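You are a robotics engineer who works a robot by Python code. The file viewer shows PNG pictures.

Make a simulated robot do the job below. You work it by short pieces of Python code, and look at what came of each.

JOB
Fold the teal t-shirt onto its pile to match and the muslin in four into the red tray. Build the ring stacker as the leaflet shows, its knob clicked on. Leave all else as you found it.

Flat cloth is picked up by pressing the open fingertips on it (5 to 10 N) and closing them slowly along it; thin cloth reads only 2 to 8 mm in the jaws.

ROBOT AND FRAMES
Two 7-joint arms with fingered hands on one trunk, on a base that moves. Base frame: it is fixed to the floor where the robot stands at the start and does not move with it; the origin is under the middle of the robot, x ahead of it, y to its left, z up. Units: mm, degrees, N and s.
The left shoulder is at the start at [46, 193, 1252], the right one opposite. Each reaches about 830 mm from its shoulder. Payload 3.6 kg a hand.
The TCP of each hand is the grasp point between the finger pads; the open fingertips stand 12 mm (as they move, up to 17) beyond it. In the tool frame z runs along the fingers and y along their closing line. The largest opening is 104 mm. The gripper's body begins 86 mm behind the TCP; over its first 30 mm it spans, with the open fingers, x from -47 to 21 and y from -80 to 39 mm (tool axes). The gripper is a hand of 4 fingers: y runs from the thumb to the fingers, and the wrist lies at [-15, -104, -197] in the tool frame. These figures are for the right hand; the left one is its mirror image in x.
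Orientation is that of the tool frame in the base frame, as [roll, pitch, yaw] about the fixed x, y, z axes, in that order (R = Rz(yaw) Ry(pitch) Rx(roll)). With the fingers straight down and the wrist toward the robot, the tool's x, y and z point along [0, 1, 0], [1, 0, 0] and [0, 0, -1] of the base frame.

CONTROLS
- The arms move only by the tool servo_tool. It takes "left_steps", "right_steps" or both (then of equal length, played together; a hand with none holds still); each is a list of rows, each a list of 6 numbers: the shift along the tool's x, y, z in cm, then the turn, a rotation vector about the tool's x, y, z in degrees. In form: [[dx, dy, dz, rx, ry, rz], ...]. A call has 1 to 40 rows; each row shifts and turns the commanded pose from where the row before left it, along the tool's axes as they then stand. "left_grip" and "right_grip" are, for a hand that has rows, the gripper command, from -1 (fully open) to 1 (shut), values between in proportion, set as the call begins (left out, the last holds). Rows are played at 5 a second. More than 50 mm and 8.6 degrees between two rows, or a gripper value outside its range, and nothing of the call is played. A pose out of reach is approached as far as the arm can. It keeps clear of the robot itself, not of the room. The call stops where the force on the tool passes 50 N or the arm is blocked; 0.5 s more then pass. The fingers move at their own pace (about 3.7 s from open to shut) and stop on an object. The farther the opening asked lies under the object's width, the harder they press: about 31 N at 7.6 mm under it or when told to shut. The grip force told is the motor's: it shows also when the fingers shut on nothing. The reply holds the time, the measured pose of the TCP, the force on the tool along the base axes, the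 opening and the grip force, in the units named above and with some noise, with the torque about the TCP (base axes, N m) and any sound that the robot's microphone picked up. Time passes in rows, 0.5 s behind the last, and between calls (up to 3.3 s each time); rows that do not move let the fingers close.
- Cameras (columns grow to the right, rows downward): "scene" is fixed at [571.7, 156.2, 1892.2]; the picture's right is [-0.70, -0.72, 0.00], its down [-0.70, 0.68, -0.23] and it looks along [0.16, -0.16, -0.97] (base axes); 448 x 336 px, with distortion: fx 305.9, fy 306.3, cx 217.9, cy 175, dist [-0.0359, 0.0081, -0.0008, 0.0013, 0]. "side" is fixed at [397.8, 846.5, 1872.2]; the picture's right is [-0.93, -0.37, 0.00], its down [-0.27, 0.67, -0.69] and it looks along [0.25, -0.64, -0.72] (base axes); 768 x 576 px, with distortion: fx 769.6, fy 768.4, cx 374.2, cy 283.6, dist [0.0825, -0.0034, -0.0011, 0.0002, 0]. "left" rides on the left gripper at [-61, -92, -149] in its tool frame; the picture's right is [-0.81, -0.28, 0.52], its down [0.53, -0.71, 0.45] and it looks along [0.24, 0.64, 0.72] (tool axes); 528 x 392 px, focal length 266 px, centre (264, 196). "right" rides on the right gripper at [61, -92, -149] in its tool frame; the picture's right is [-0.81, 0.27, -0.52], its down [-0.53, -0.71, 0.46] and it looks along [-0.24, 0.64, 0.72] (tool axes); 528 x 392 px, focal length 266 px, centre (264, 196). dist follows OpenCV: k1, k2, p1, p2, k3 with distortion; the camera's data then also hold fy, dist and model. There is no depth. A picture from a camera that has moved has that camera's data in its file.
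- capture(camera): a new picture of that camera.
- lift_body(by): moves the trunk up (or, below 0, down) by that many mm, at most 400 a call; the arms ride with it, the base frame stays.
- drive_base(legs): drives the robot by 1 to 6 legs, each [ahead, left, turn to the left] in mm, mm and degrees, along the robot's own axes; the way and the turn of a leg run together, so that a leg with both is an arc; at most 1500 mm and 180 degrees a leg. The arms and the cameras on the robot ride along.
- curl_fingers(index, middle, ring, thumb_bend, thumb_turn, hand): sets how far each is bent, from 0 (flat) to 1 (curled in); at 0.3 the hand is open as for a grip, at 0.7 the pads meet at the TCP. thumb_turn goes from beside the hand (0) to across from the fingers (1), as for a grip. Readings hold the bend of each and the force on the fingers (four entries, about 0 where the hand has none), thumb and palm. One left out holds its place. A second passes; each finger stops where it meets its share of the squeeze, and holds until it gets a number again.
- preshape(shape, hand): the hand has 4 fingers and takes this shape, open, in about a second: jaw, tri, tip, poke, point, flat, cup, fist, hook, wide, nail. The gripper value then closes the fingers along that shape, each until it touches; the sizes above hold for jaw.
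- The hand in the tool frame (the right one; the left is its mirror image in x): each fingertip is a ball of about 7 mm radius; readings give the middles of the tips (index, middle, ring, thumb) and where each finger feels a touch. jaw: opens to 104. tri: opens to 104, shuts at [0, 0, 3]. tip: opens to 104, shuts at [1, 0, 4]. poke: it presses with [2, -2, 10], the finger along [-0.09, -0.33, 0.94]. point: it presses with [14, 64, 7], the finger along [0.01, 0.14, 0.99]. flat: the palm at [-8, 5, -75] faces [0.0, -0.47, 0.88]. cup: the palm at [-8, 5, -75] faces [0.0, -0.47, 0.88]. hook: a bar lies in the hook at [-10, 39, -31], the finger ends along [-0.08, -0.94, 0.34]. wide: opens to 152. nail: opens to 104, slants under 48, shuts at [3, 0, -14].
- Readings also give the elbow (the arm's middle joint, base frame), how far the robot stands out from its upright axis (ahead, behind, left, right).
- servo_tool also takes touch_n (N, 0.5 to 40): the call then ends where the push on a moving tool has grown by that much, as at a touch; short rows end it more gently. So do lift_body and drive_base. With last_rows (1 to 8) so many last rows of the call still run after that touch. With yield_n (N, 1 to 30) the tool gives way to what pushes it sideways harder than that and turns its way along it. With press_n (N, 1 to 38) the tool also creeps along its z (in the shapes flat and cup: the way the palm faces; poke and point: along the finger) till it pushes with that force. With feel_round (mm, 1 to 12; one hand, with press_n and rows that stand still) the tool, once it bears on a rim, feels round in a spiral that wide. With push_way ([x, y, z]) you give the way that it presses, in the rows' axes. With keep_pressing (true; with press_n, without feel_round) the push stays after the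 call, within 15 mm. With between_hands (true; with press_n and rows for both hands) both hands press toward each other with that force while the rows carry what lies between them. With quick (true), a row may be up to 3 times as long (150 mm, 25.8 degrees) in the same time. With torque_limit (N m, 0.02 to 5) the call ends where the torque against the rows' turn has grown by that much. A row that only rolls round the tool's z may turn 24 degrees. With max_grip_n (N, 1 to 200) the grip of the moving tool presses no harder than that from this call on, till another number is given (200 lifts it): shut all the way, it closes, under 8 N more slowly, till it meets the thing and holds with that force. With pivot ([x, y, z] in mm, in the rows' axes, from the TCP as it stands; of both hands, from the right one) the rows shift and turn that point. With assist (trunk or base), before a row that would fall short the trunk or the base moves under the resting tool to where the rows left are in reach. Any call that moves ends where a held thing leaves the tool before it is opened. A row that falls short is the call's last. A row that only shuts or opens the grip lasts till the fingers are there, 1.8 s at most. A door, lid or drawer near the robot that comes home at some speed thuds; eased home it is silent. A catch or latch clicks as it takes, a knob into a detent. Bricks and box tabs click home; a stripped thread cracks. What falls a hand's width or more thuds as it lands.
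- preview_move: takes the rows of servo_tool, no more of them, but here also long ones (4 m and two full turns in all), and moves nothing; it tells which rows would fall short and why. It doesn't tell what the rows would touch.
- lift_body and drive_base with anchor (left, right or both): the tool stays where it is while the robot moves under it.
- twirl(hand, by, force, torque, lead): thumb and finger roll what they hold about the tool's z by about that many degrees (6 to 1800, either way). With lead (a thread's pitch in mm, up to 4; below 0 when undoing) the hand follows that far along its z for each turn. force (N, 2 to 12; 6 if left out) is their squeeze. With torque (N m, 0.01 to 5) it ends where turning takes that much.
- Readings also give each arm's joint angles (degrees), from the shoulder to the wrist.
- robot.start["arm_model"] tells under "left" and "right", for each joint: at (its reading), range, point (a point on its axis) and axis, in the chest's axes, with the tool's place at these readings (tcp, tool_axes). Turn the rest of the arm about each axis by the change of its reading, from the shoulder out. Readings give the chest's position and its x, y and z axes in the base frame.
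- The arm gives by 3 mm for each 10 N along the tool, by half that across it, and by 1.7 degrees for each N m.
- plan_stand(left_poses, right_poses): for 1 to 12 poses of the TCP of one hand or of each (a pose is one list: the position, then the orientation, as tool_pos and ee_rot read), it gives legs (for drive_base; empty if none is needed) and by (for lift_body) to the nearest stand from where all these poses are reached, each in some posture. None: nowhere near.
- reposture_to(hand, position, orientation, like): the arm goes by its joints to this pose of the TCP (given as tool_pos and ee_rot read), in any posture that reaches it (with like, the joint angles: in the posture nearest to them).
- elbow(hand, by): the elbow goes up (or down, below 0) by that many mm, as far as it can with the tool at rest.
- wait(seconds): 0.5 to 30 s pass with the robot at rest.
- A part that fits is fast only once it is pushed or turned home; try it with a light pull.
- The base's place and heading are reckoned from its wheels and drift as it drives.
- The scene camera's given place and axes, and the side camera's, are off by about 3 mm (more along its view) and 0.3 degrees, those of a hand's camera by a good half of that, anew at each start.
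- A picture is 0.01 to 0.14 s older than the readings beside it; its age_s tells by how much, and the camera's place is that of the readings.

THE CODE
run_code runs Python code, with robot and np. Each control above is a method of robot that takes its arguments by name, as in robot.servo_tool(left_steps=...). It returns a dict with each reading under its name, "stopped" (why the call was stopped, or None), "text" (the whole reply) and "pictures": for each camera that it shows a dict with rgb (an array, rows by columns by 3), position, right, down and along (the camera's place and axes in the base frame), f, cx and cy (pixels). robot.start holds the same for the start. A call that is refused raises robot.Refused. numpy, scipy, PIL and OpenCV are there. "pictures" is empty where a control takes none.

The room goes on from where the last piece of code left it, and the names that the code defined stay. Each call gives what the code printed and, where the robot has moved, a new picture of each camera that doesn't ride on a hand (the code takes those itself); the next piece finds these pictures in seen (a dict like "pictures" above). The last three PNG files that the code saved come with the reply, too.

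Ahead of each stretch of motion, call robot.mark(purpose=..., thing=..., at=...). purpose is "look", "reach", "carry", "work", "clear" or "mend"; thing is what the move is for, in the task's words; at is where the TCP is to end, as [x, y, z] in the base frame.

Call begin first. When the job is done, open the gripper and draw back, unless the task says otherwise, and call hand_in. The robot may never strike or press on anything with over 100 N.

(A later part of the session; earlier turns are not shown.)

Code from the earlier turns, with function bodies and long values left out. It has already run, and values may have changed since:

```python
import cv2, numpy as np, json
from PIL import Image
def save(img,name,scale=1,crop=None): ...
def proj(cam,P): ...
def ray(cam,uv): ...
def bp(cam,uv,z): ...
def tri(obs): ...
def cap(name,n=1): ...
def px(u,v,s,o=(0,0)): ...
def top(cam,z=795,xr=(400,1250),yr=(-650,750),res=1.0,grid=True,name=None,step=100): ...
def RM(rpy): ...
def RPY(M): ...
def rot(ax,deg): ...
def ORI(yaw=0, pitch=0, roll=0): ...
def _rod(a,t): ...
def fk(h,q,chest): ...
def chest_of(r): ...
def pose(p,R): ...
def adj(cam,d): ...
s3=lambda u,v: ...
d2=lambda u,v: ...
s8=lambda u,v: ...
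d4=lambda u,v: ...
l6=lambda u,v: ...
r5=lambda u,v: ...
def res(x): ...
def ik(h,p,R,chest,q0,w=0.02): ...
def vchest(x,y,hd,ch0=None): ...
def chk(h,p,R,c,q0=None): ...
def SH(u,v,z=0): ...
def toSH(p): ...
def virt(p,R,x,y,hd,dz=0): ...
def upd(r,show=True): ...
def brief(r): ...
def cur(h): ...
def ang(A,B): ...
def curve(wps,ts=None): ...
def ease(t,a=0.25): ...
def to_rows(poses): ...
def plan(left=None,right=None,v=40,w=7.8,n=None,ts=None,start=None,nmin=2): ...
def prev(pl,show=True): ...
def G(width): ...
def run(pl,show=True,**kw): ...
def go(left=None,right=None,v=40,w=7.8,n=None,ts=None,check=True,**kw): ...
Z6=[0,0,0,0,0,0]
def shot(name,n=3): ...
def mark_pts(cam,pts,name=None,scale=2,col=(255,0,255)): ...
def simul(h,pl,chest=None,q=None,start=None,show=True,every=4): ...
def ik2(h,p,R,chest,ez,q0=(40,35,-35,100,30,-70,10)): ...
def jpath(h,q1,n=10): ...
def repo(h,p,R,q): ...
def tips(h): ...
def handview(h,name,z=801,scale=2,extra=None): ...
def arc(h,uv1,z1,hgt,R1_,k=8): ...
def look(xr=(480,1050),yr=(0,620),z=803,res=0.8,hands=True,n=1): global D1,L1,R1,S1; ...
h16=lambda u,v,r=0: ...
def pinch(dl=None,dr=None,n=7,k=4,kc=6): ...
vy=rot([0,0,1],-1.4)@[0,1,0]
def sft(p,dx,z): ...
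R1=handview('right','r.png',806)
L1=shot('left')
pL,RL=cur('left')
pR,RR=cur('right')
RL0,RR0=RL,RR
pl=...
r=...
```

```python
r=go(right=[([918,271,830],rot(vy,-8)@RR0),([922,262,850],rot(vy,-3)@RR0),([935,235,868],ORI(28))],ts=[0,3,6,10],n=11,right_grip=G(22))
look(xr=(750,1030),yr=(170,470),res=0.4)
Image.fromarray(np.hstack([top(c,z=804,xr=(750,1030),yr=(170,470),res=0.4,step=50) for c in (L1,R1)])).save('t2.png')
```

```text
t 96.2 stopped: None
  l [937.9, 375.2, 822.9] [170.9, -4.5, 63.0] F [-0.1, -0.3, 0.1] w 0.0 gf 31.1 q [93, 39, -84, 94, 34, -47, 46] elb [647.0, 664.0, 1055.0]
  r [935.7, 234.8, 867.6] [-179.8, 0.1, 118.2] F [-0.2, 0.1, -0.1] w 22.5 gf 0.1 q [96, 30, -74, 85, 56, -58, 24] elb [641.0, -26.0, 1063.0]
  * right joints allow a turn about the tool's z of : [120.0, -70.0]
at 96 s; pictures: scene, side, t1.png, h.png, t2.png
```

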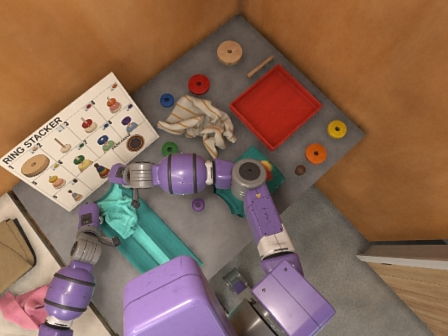

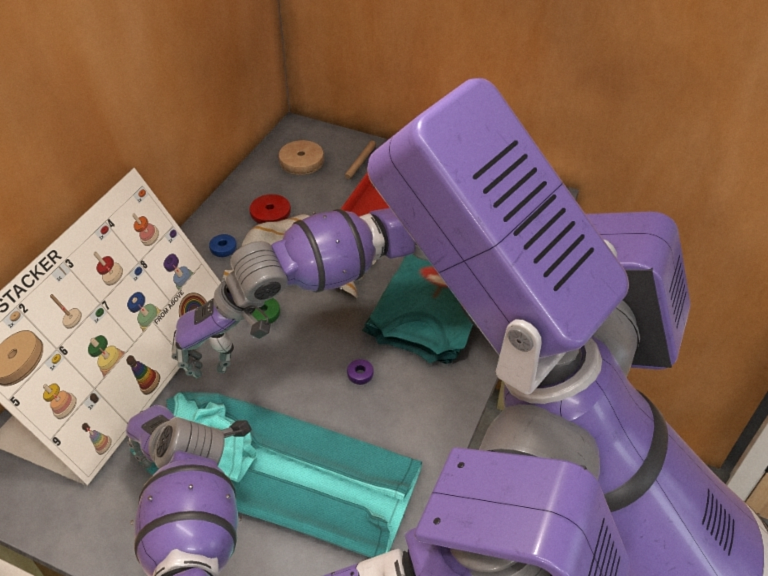

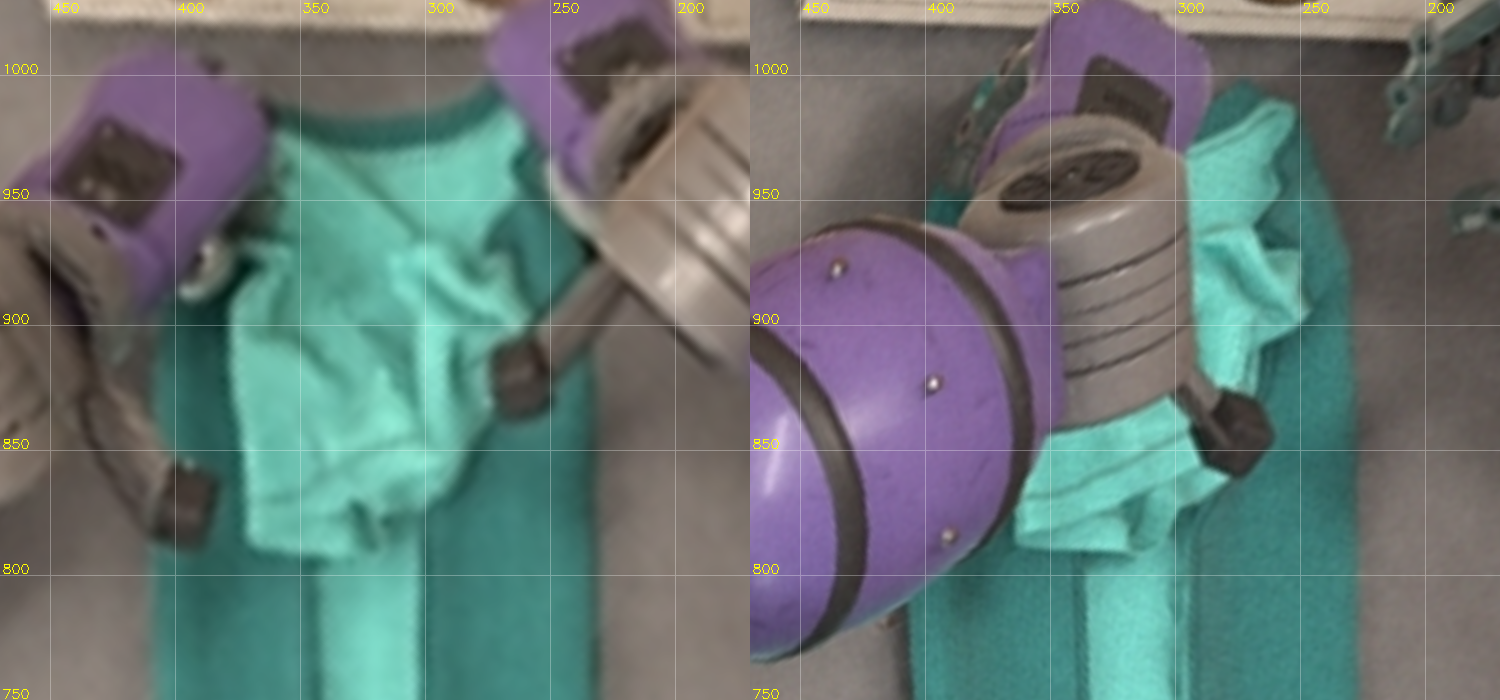

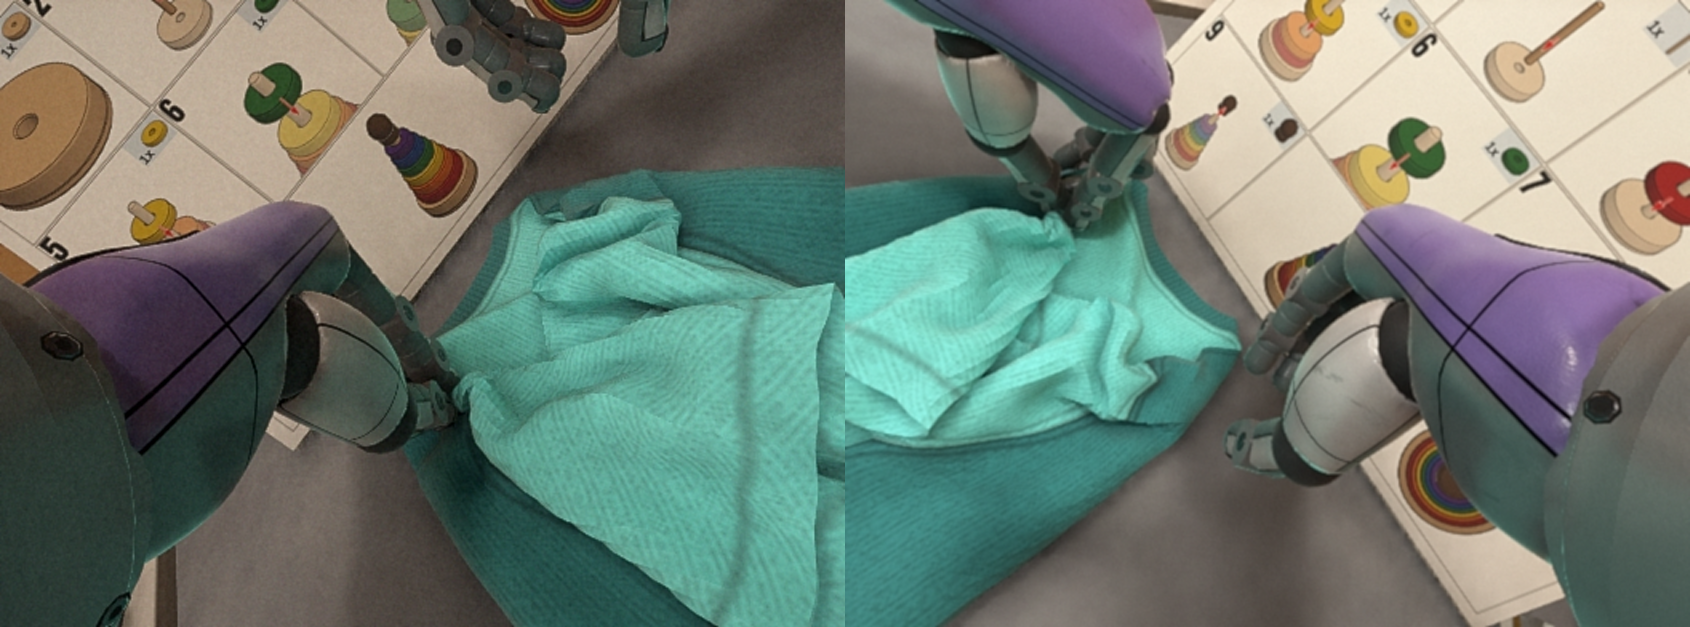

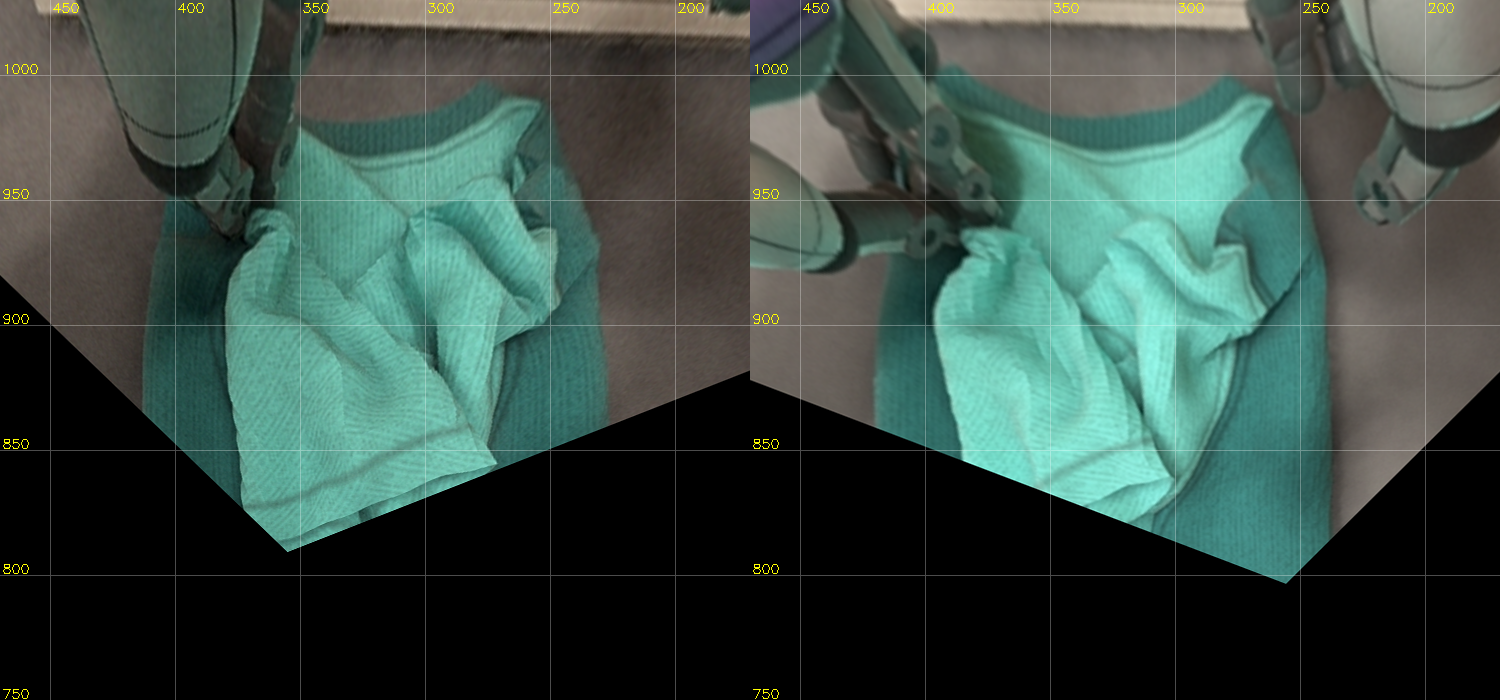

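```python
Rg=(np.array([962,265,824]),ORI(22))
r=go(right=[(Rg[0]+[-3,-5,18],Rg[1]),Rg],v=25)
print(tips('right').round())
R1=handview('right','r.png',804)
```

```text
t 97.4 stopped: None
  l [938.0, 375.2, 823.0] [170.9, -4.5, 63.0] F [-0.5, -0.2, 0.1] w 0.0 gf 30.6 q [93, 39, -84, 94, 34, -47, 46] elb [647.0, 664.0, 1055.0]
  r [961.8, 265.4, 823.5] [179.9, 0.1, 112.1] F [-0.2, -0.1, 0.0] w 22.5 gf 0.1 q [93, 21, -75, 73, 48, -55, 31] elb [654.0, 21.0, 1042.0]
  * right joints allow a turn about the tool's z of : [90.0, -60.0]
[[976. 277. 819.]
 [982. 262. 820.]
 [989. 247. 824.]
 [944. 257. 820.]]
at 97 s; pictures: scene, side, r.png
```

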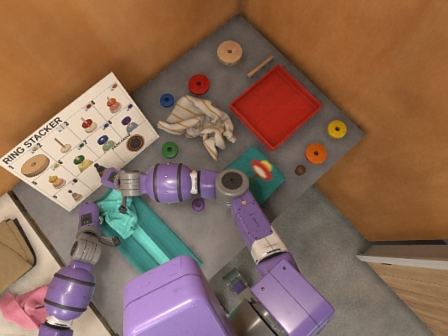

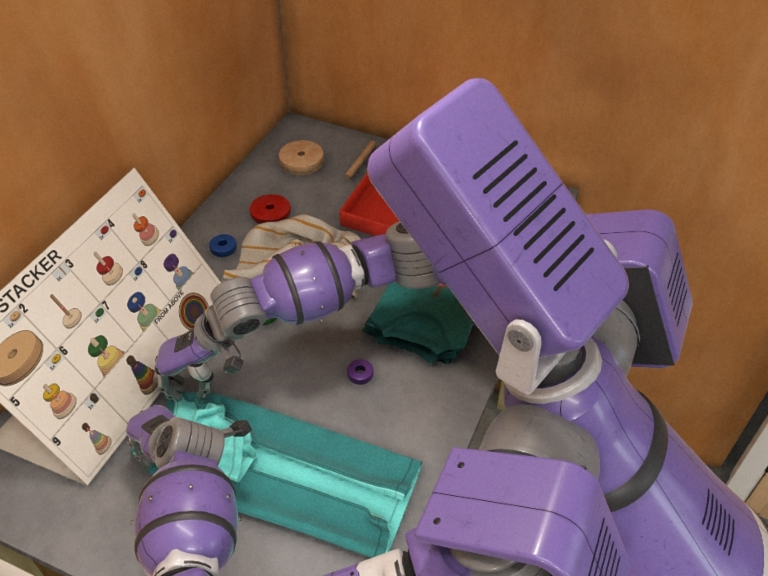

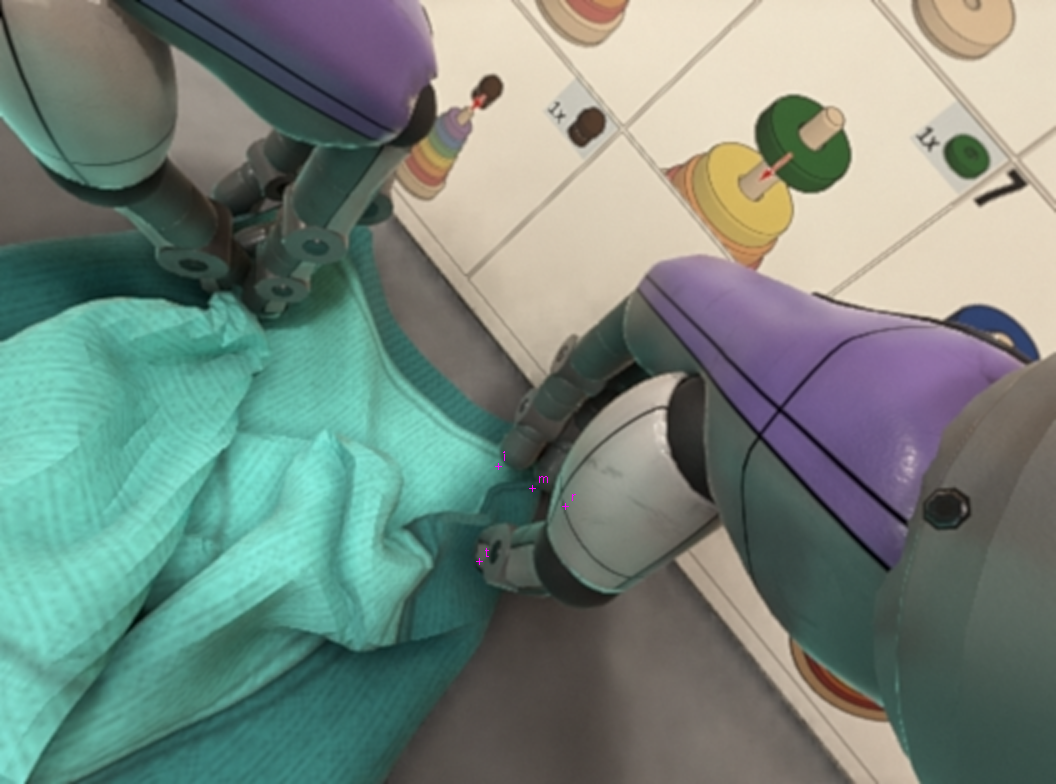

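```python
r=upd(robot.servo_tool(right_steps=[[0.5,-0.1,0.1,0,0,0],[0,0,0.5,0,0,0]]+[Z6]*4,press_n=8))
r=upd(robot.servo_tool(right_steps=[Z6]*7,right_grip=1,press_n=8))
print(r['right_fingertips'])
pL,RL=cur('left');pR,RR=cur('right')
pl=plan([([930,378,845],rot(vy,-13)@RL0),([905,380,868],rot(vy,-17)@RL0)],[([952,264,842],rot(vy,-6)@RR),([920,260,874],rot(vy,-15)@RR)],v=16,ts=[0,4,9])
RR0=RR
if prev(pl):
    robot.mark(purpose='work',thing='teal t-shirt (fold collar to hem)',at=[615,262,830])
    r=run(pl);look(xr=(650,1030),yr=(130,510),res=0.5)
```

```text
t 99.0 stopped: None
  l [937.3, 375.2, 823.1] [170.9, -4.5, 63.0] F [0.0, 0.3, -0.2] w 0.0 gf 31.0 q [93, 39, -84, 94, 34, -47, 46] elb [647.0, 664.0, 1055.0]
  r [959.0, 269.3, 814.8] [179.9, 0.1, 112.1] F [-1.4, -0.8, 7.3] w 23.2 gf 0.1 q [92, 20, -75, 72, 47, -54, 31] elb [653.0, 24.0, 1037.0]
  * left_mean force : [0.09, 0.1, -0.2]
  * right_mean force : [-1.44, -0.78, 9.15]
  * right joints allow a turn about the tool's z of : [90.0, -60.0]
t 102.0 stopped: None
  l [937.5, 375.2, 823.1] [170.9, -4.5, 63.0] F [0.1, -0.2, -0.3] w 0.0 gf 31.3 q [93, 39, -84, 94, 34, -47, 46] elb [647.0, 664.0, 1055.0]
  r [959.6, 269.3, 813.5] [179.6, 0.2, 112.1] F [-0.9, -0.8, 7.5] w 0.0 gf 18.5 q [92, 20, -75, 72, 46, -54, 31] elb [652.0, 24.0, 1036.0]
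  * left_mean force : [0.13, 0.1, -0.18]
  * right_mean force : [-1.55, -0.3, 6.92]
  * right joints allow a turn about the tool's z of : [90.0, -60.0]
[[7.1, -3.0, 2.0], [-9.8, -1.0, 2.8], [-28.3, 0.2, 1.5], [-1.1, -6.3, 1.5]]
rows 7 every row is in reach
t 103.9 stopped: None
  l [905.1, 379.8, 867.8] [164.7, -7.2, 64.1] F [-0.2, -1.1, -0.2] w 0.0 gf 31.3 q [91, 45, -80, 110, 24, -54, 54] elb [626.0, 694.0, 1058.0]
  r [919.4, 260.2, 869.3] [166.4, 5.8, 111.3] F [0.1, 0.0, -0.1] w 0.0 gf 3.2 q [88, 31, -73, 101, 25, -60, 47] elb [621.0, -33.0, 1028.0]
  * left joints allow a turn about the tool's z of : [40.0, -70.0]
  * right joints allow a turn about the tool's z of : [100.0, -130.0]
at 104 s; pictures: scene, side, t1.png, h.png
```

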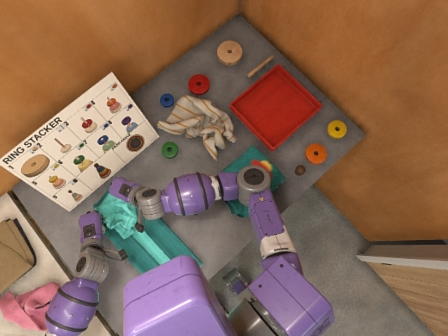

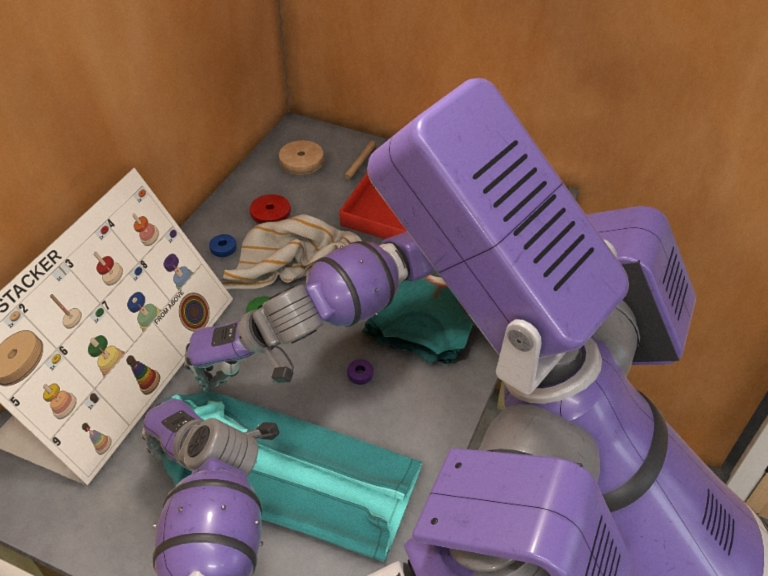

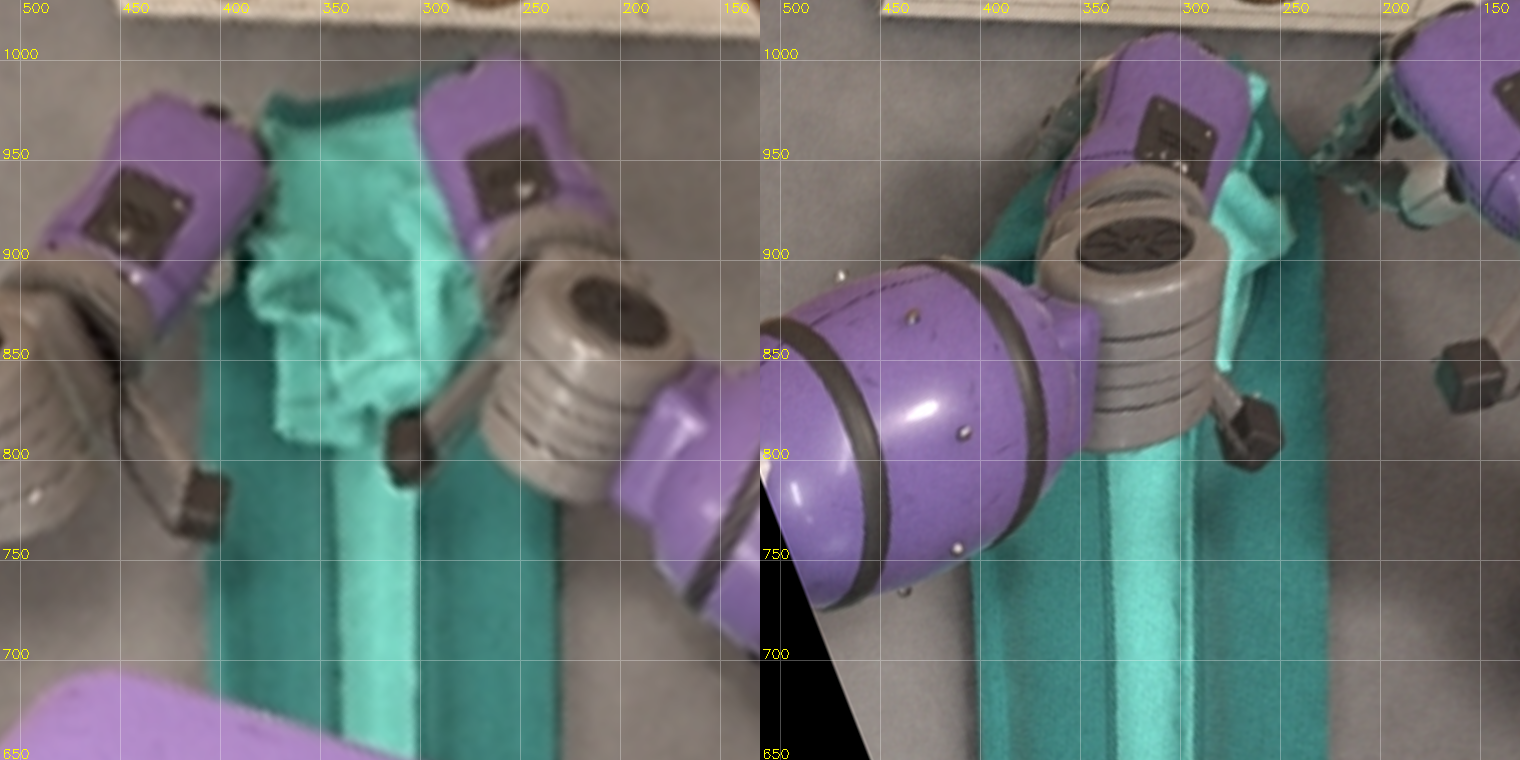

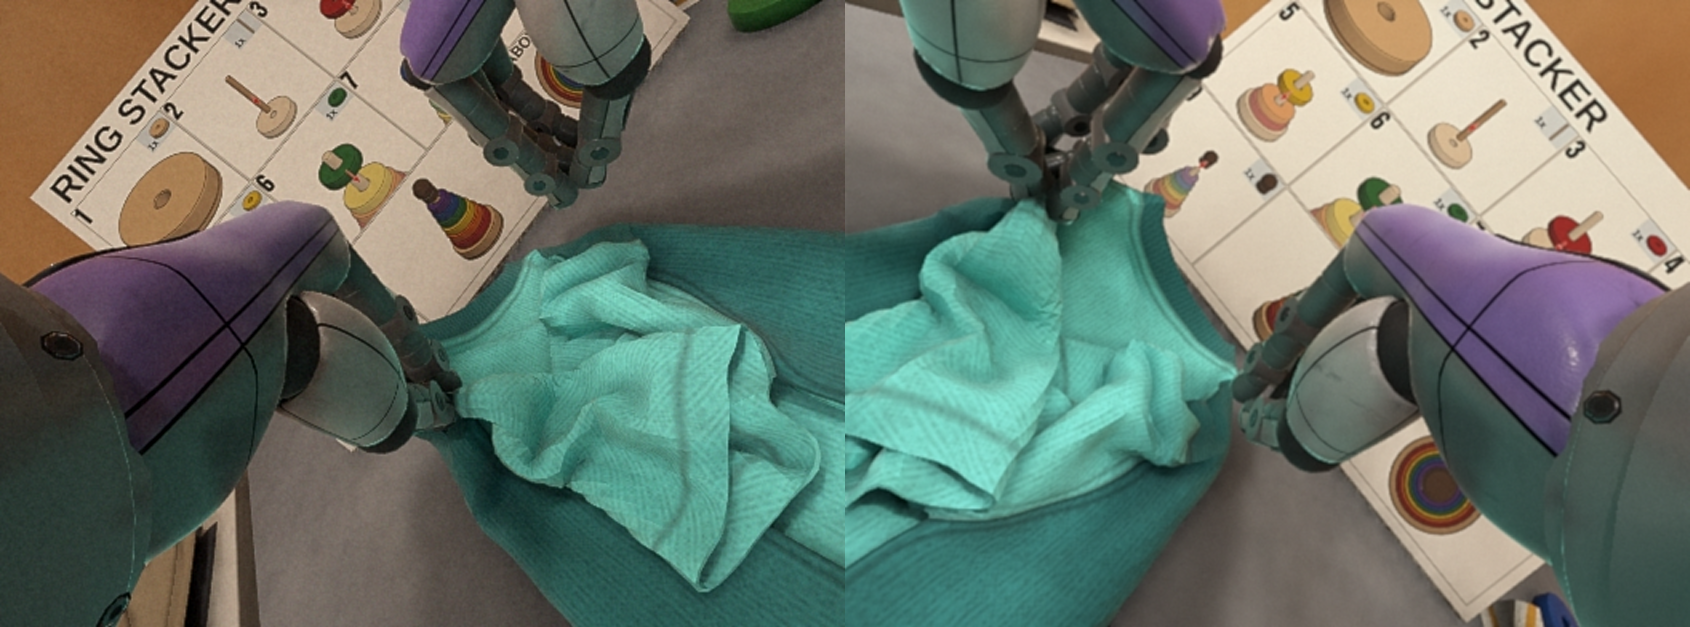

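```python
robot.mark(purpose='mend',thing='teal t-shirt (pinch right shoulder again)',at=[953,270,814])
Rg=(np.array([952,270,828]),ORI(30))
r=go(right=[(Rg[0]+[-8,-4,22],Rg[1]),Rg],n=9,right_grip=G(48))
print(tips('right').round())
R1=handview('right','r.png',804)
Image.fromarray(np.hstack([top(c,z=804,xr=(800,1030),yr=(170,470),res=0.4,step=50) for c in (shot('left'),R1)])).save('t2.png')
```

```text
t 106.2 stopped: None
  l [905.1, 379.6, 867.7] [164.7, -7.2, 64.1] F [-0.4, -0.9, -0.2] w 0.0 gf 31.0 q [91, 45, -80, 110, 24, -54, 53] elb [626.0, 694.0, 1058.0]
  r [952.1, 270.3, 827.8] [179.9, 0.1, 119.9] F [-0.2, -0.1, -0.1] w 48.2 gf 0.0 q [94, 22, -75, 74, 54, -53, 21] elb [653.0, 13.0, 1045.0]
  * right joints allow a turn about the tool's z of : [100.0, -60.0]
[[976. 291. 825.]
 [985. 276. 824.]
 [993. 261. 827.]
 [924. 254. 825.]]
at 106 s; pictures: scene, side, r.png, t2.png
```

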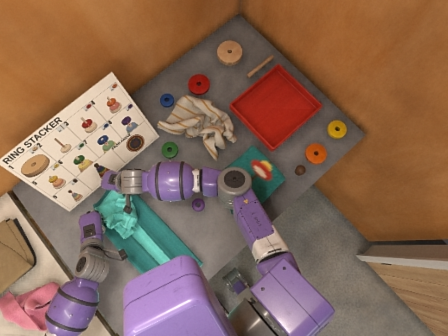

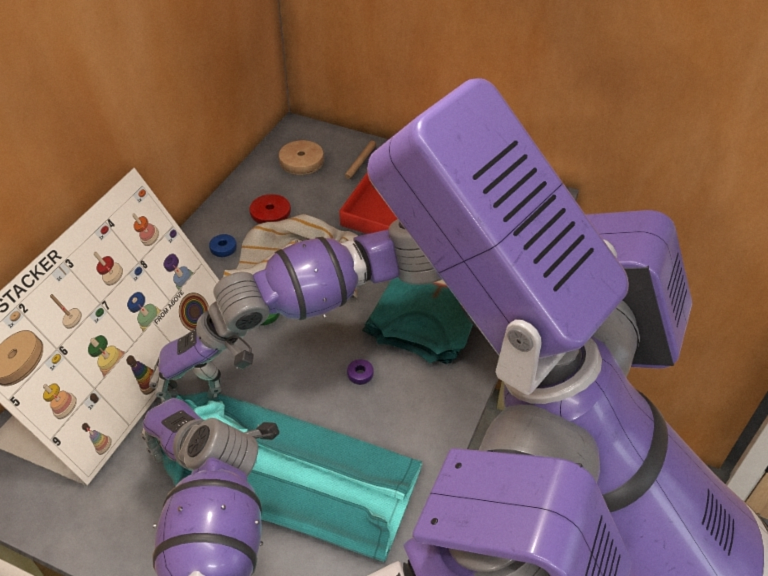

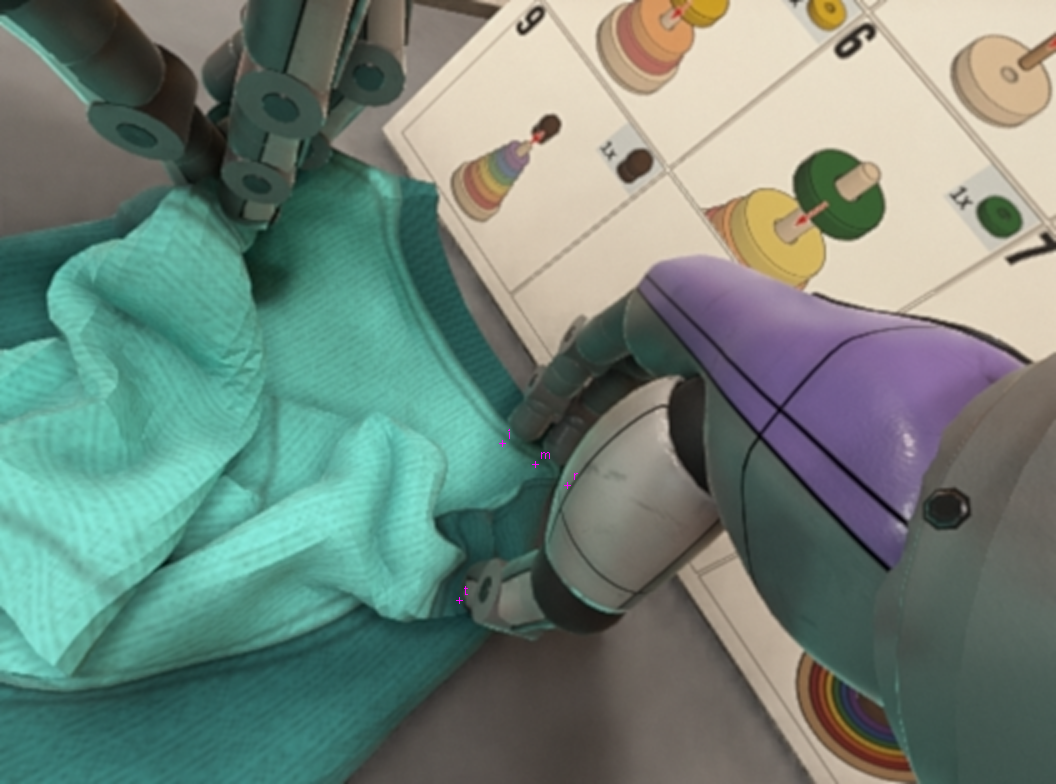

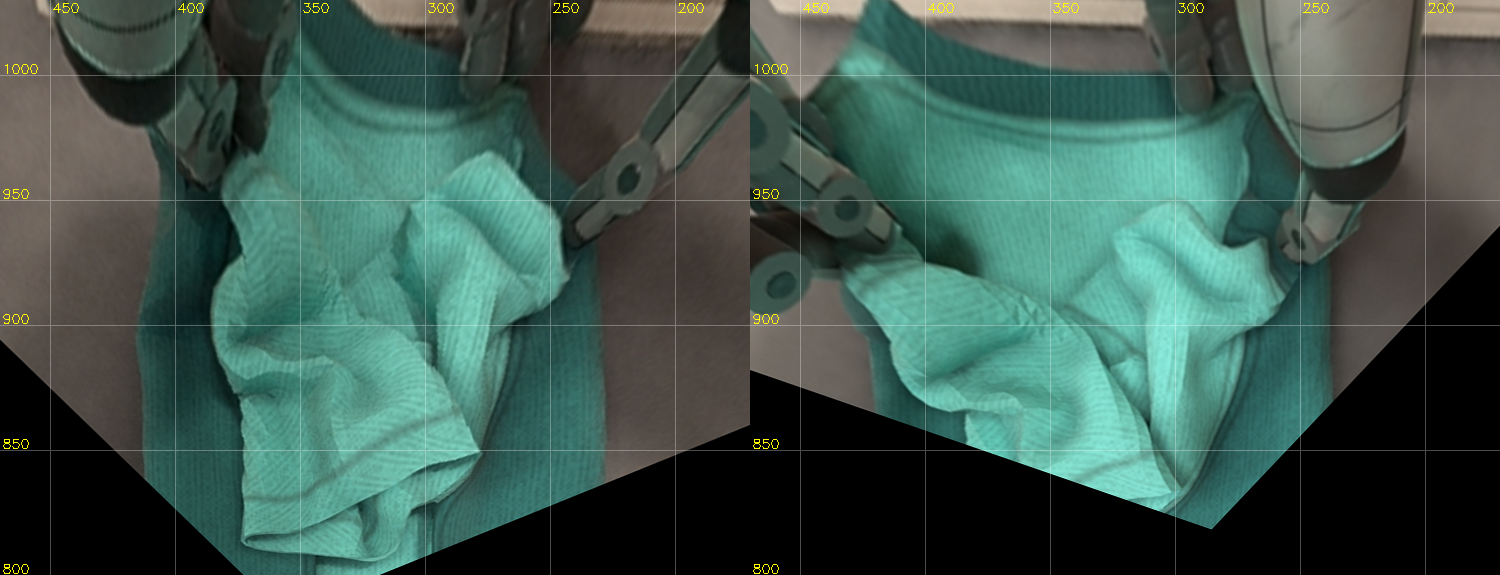

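```python
r=upd(robot.servo_tool(right_steps=[[0.1,-0.2,0.4,0,0,0],[0,0,0.5,0,0,0]]+[Z6]*4,press_n=9,max_grip_n=25))
print(r['right_fingertips'])
r=upd(robot.servo_tool(right_steps=[Z6]*10,right_grip=1,press_n=9))
print(r['right_fingertips'])
look(xr=(750,1030),yr=(170,470),res=0.4)
```

```text
t 107.7 stopped: None
  l [904.5, 379.7, 867.8] [164.7, -7.2, 64.1] F [-0.4, -0.6, 0.0] w 0.0 gf 31.7 q [91, 45, -80, 110, 24, -54, 53] elb [626.0, 694.0, 1057.0]
  r [950.0, 270.3, 815.2] [-179.9, 0.1, 120.0] F [0.0, -0.7, 9.8] w 48.4 gf 0.1 q [92, 22, -75, 73, 53, -52, 21] elb [651.0, 16.0, 1038.0]
  * left_mean force : [-0.19, -0.87, -0.1]
  * right_mean force : [-0.36, -0.43, 9.87]
  * right joints allow a turn about the tool's z of : [70.0, -50.0]
[[5.8, 31.2, 3.0], [-10.9, 31.1, 3.9], [-28.1, 30.6, 1.2], [-1.1, -31.4, 2.9]]
t 111.9 stopped: None
  l [904.5, 379.6, 868.1] [164.7, -7.2, 64.1] F [-0.1, -1.0, -0.2] w 0.0 gf 30.8 q [91, 45, -80, 110, 24, -54, 53] elb [626.0, 693.9, 1058.0]
  r [950.1, 270.2, 814.3] [179.8, 0.1, 119.9] F [-1.8, -1.5, 9.0] w 0.0 gf 25.6 q [92, 22, -75, 74, 53, -52, 21] elb [650.0, 15.0, 1038.0]
  * left_mean force : [-0.15, -0.95, -0.15]
  * right_mean force : [-1.66, -1.28, 8.51]
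  * right joints allow a turn about the tool's z of : [70.0, -50.0]
[[5.5, 0.0, 2.9], [-10.3, -0.6, 3.8], [-28.5, -1.4, 0.4], [-0.1, -16.0, 1.9]]
at 112 s; pictures: scene, side, t1.png, h.png
```

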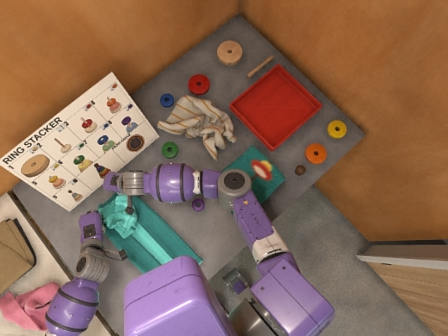

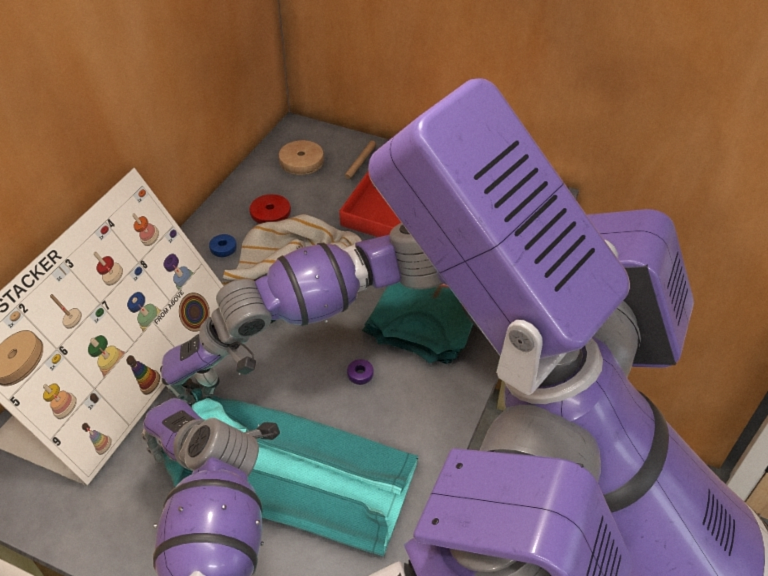

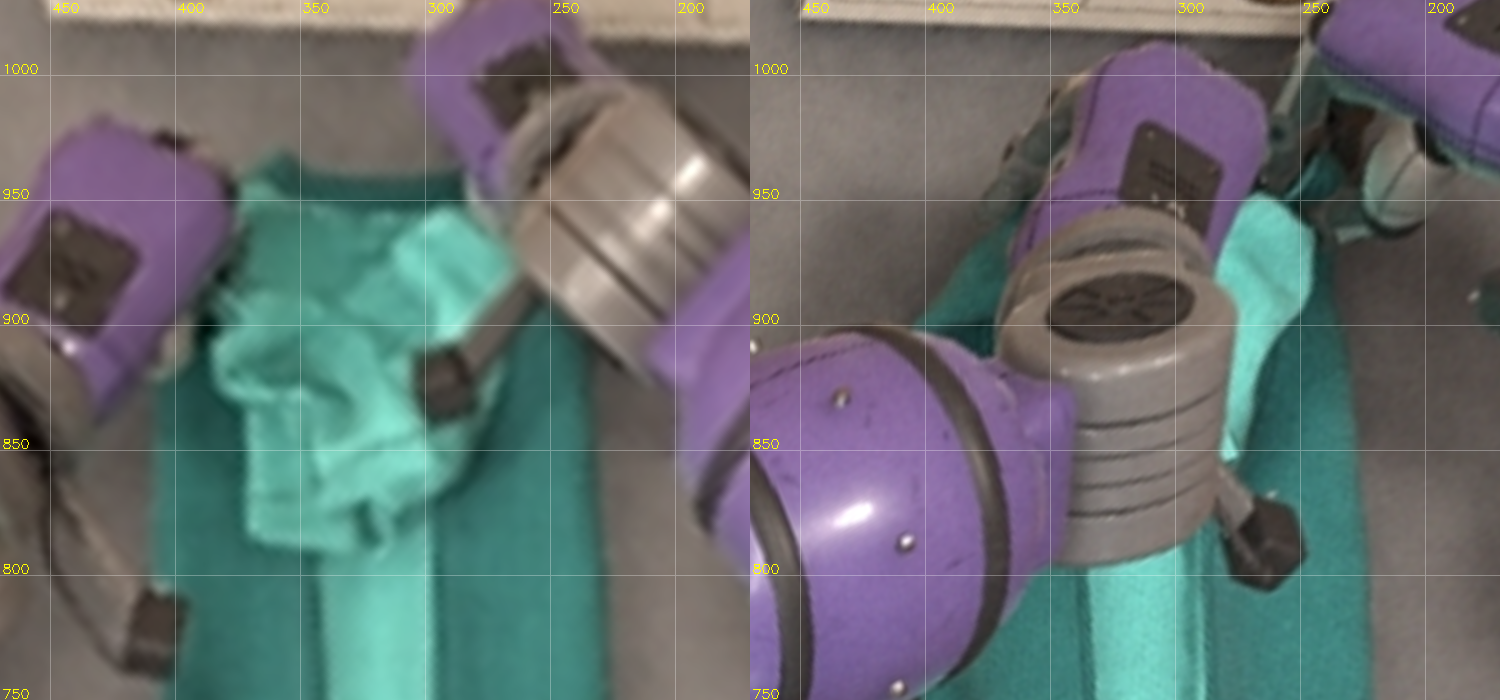

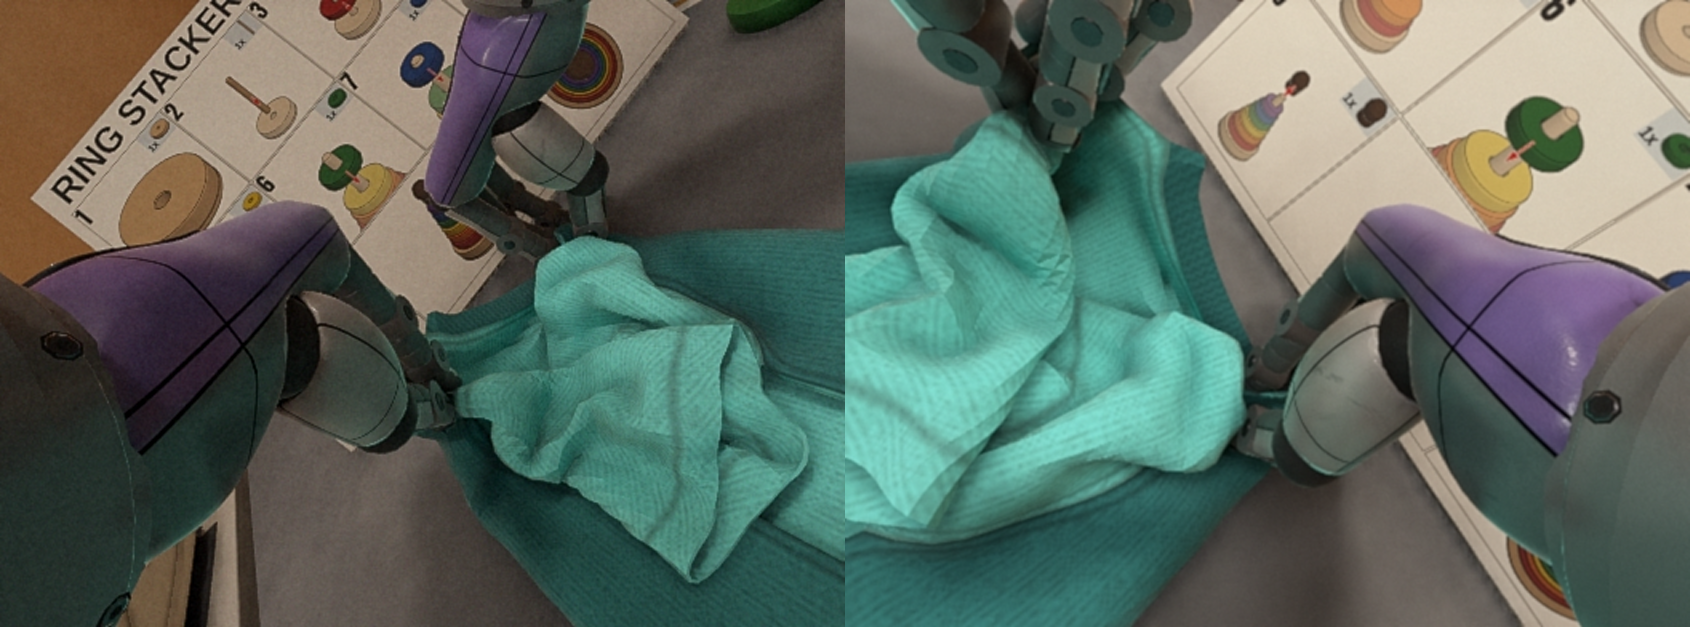

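```python
pL,RL=cur('left');pR,RR=cur('right');RR0=RR
pl=plan([([903,380,872],rot(vy,-17)@RL0),([885,382,892],rot(vy,-20)@RL0),([850,383,910],rot(vy,-24)@RL0)],
        [([940,268,842],rot(vy,-6)@RR),([900,264,882],rot(vy,-15)@RR),([848,262,902],rot(vy,-24)@RR)],v=18,ts=[0,3,8,13])
if prev(pl):
    robot.mark(purpose='work',thing='teal t-shirt (fold collar to hem)',at=[640,265,830])
    r=run(pl);print(r['right_fingertips']);look(xr=(500,1030),yr=(130,510),res=0.6)
```

```text
rows 12 every row is in reach
t 114.9 stopped: None
  l [850.6, 383.3, 908.9] [157.9, -10.6, 65.1] F [-0.4, -1.1, 0.0] w 0.0 gf 31.2 q [88, 52, -80, 128, 12, -64, 60] elb [602.0, 720.0, 1061.0]
  r [848.2, 261.8, 896.7] [158.9, 12.2, 117.4] F [0.4, 0.0, -0.1] w 0.0 gf 24.8 q [82, 40, -74, 122, 13, -64, 48] elb [586.0, -70.0, 1019.0]
  * left joints allow a turn about the tool's z of : [250.0, -90.0]
  * right joints allow a turn about the tool's z of : [90.0, -240.0]
[[7.3, 0.2, 2.9], [-10.3, -0.6, 3.8], [-28.5, -1.4, 0.4], [0.6, -15.9, 2.4]]
at 115 s; pictures: scene, side, t1.png, h.png
```

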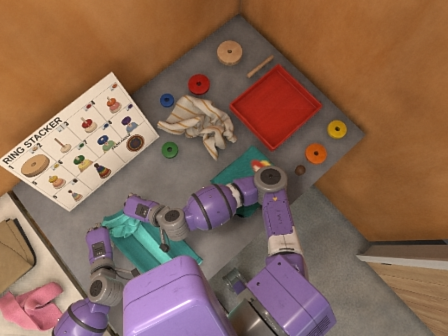

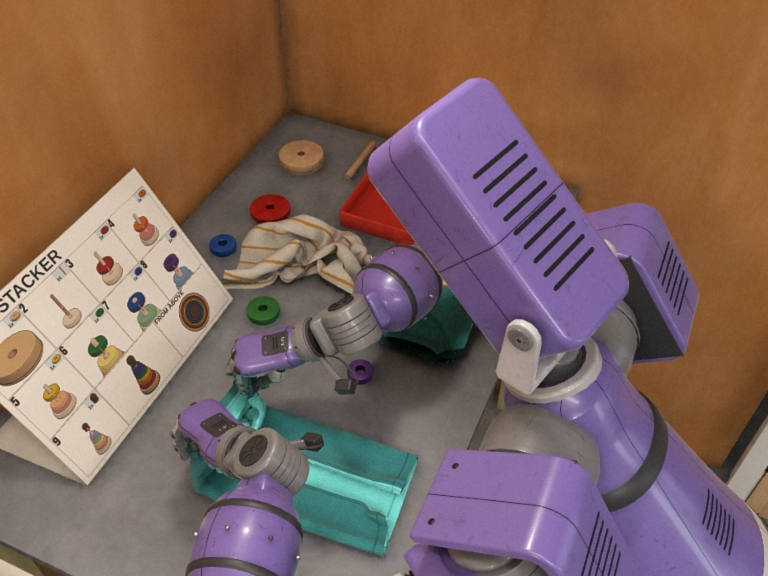

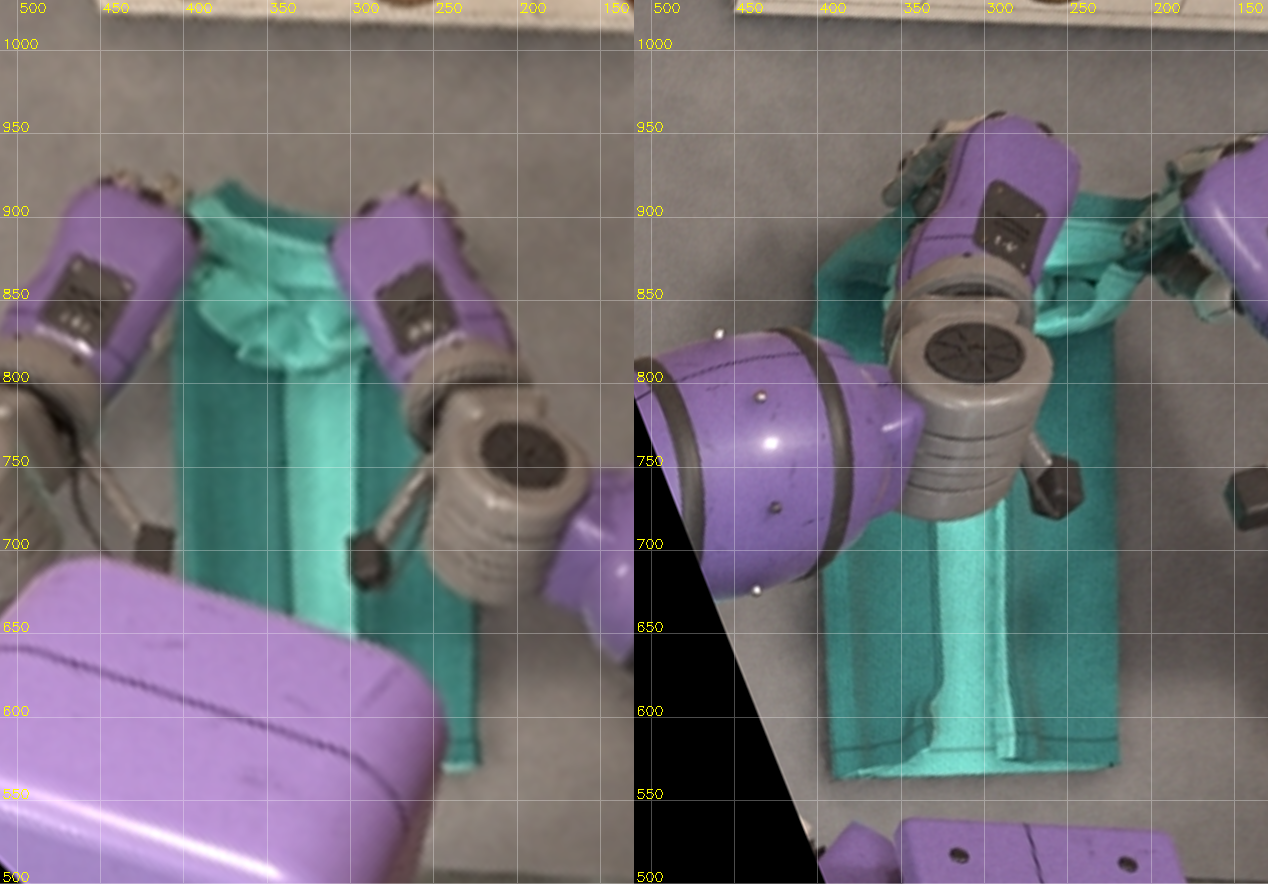

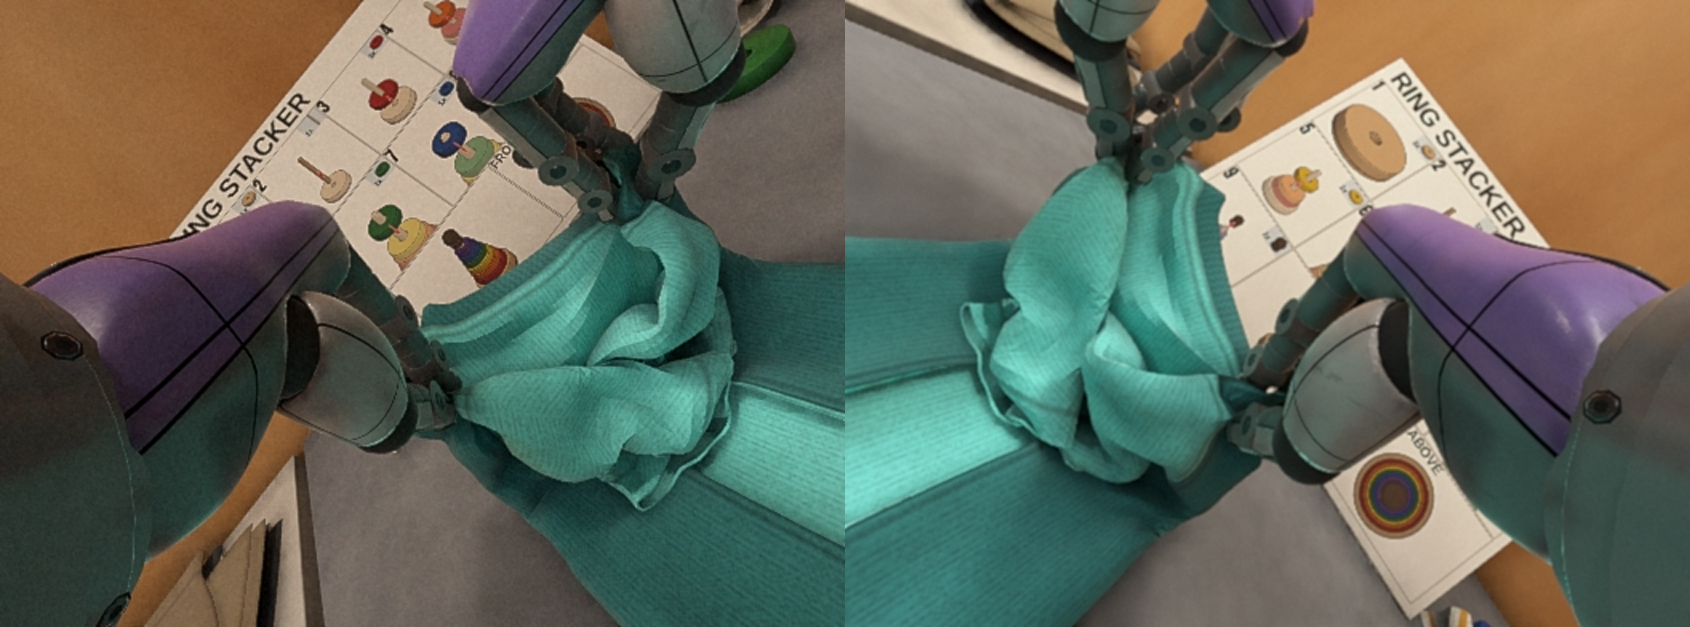

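```python
r=upd(robot.drive_base(legs=[[-140,-11,0]]))
print(r['robot x, y, heading'])
pL,RL=cur('left');pR,RR=cur('right')
pl=plan([([672,377,885],rot(vy,-30)@RL0),([640,376,856],rot(vy,-36)@RL0),([628,376,836],rot(vy,-38)@RL0)],
        [([682,254,878],rot(vy,-30)@RR0),([655,252,854],rot(vy,-36)@RR0),([645,251,836],rot(vy,-38)@RR0)],v=16,ts=[0,4,8,10.5])
ok=prev(pl);simul('left',pl,every=20);simul('right',pl,every=20)
if ok and not r['stopped']:
    r=run(pl);look(xr=(480,900),yr=(130,510),res=0.5)
```

```text
t 116.5 stopped: None
  l [707.9, 380.3, 909.1] [157.9, -10.6, 65.2] F [-0.5, -1.6, -0.2] w 0.0 gf 31.0 q [88, 52, -80, 128, 12, -64, 60] elb [459.0, 717.0, 1061.0]
  r [705.7, 258.8, 897.0] [158.9, 12.2, 117.6] F [0.0, 0.1, -0.3] w 0.0 gf 25.1 q [82, 40, -74, 122, 13, -64, 48] elb [445.0, -73.0, 1019.0]
[176.9, 307.6, -2.9]
rows 10 every row is in reach
l 0 [705. 380. 908.] [ 88.  52. -80. 129.  11. -64.  61.] 0.0 [ 457.  717. 1059.]
l 9 [628. 376. 836.] [ 66.  52. -89. 132. -35. -68.  74.] 0.0 [402. 720. 995.]
r 0 [704. 258. 896.] [ 82.  40. -74. 123.  12. -64.  49.] 0.0 [ 442.  -74. 1018.]
r 9 [645. 251. 836.] [ 63.  44. -79. 127. -28. -60.  60.] 0.0 [373. -87. 965.]
t 118.8 stopped: None
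  l [627.7, 376.2, 836.3] [144.7, -15.5, 68.0] F [-1.0, -1.9, 0.6] w 0.0 gf 31.0 q [66, 52, -88, 132, -35, -68, 74] elb [401.0, 721.0, 994.0]
  r [644.8, 251.6, 836.0] [146.3, 18.8, 114.1] F [1.0, -0.1, 0.5] w 0.0 gf 24.8 q [63, 44, -80, 127, -28, -61, 60] elb [374.0, -87.0, 965.0]
  * left joints allow a turn about the tool's z of : [100.0, -140.0]
  * right joints allow a turn about the tool's z of : [150.0, -100.0]
at 122 s; pictures: scene, side, t1.png, h.png
```

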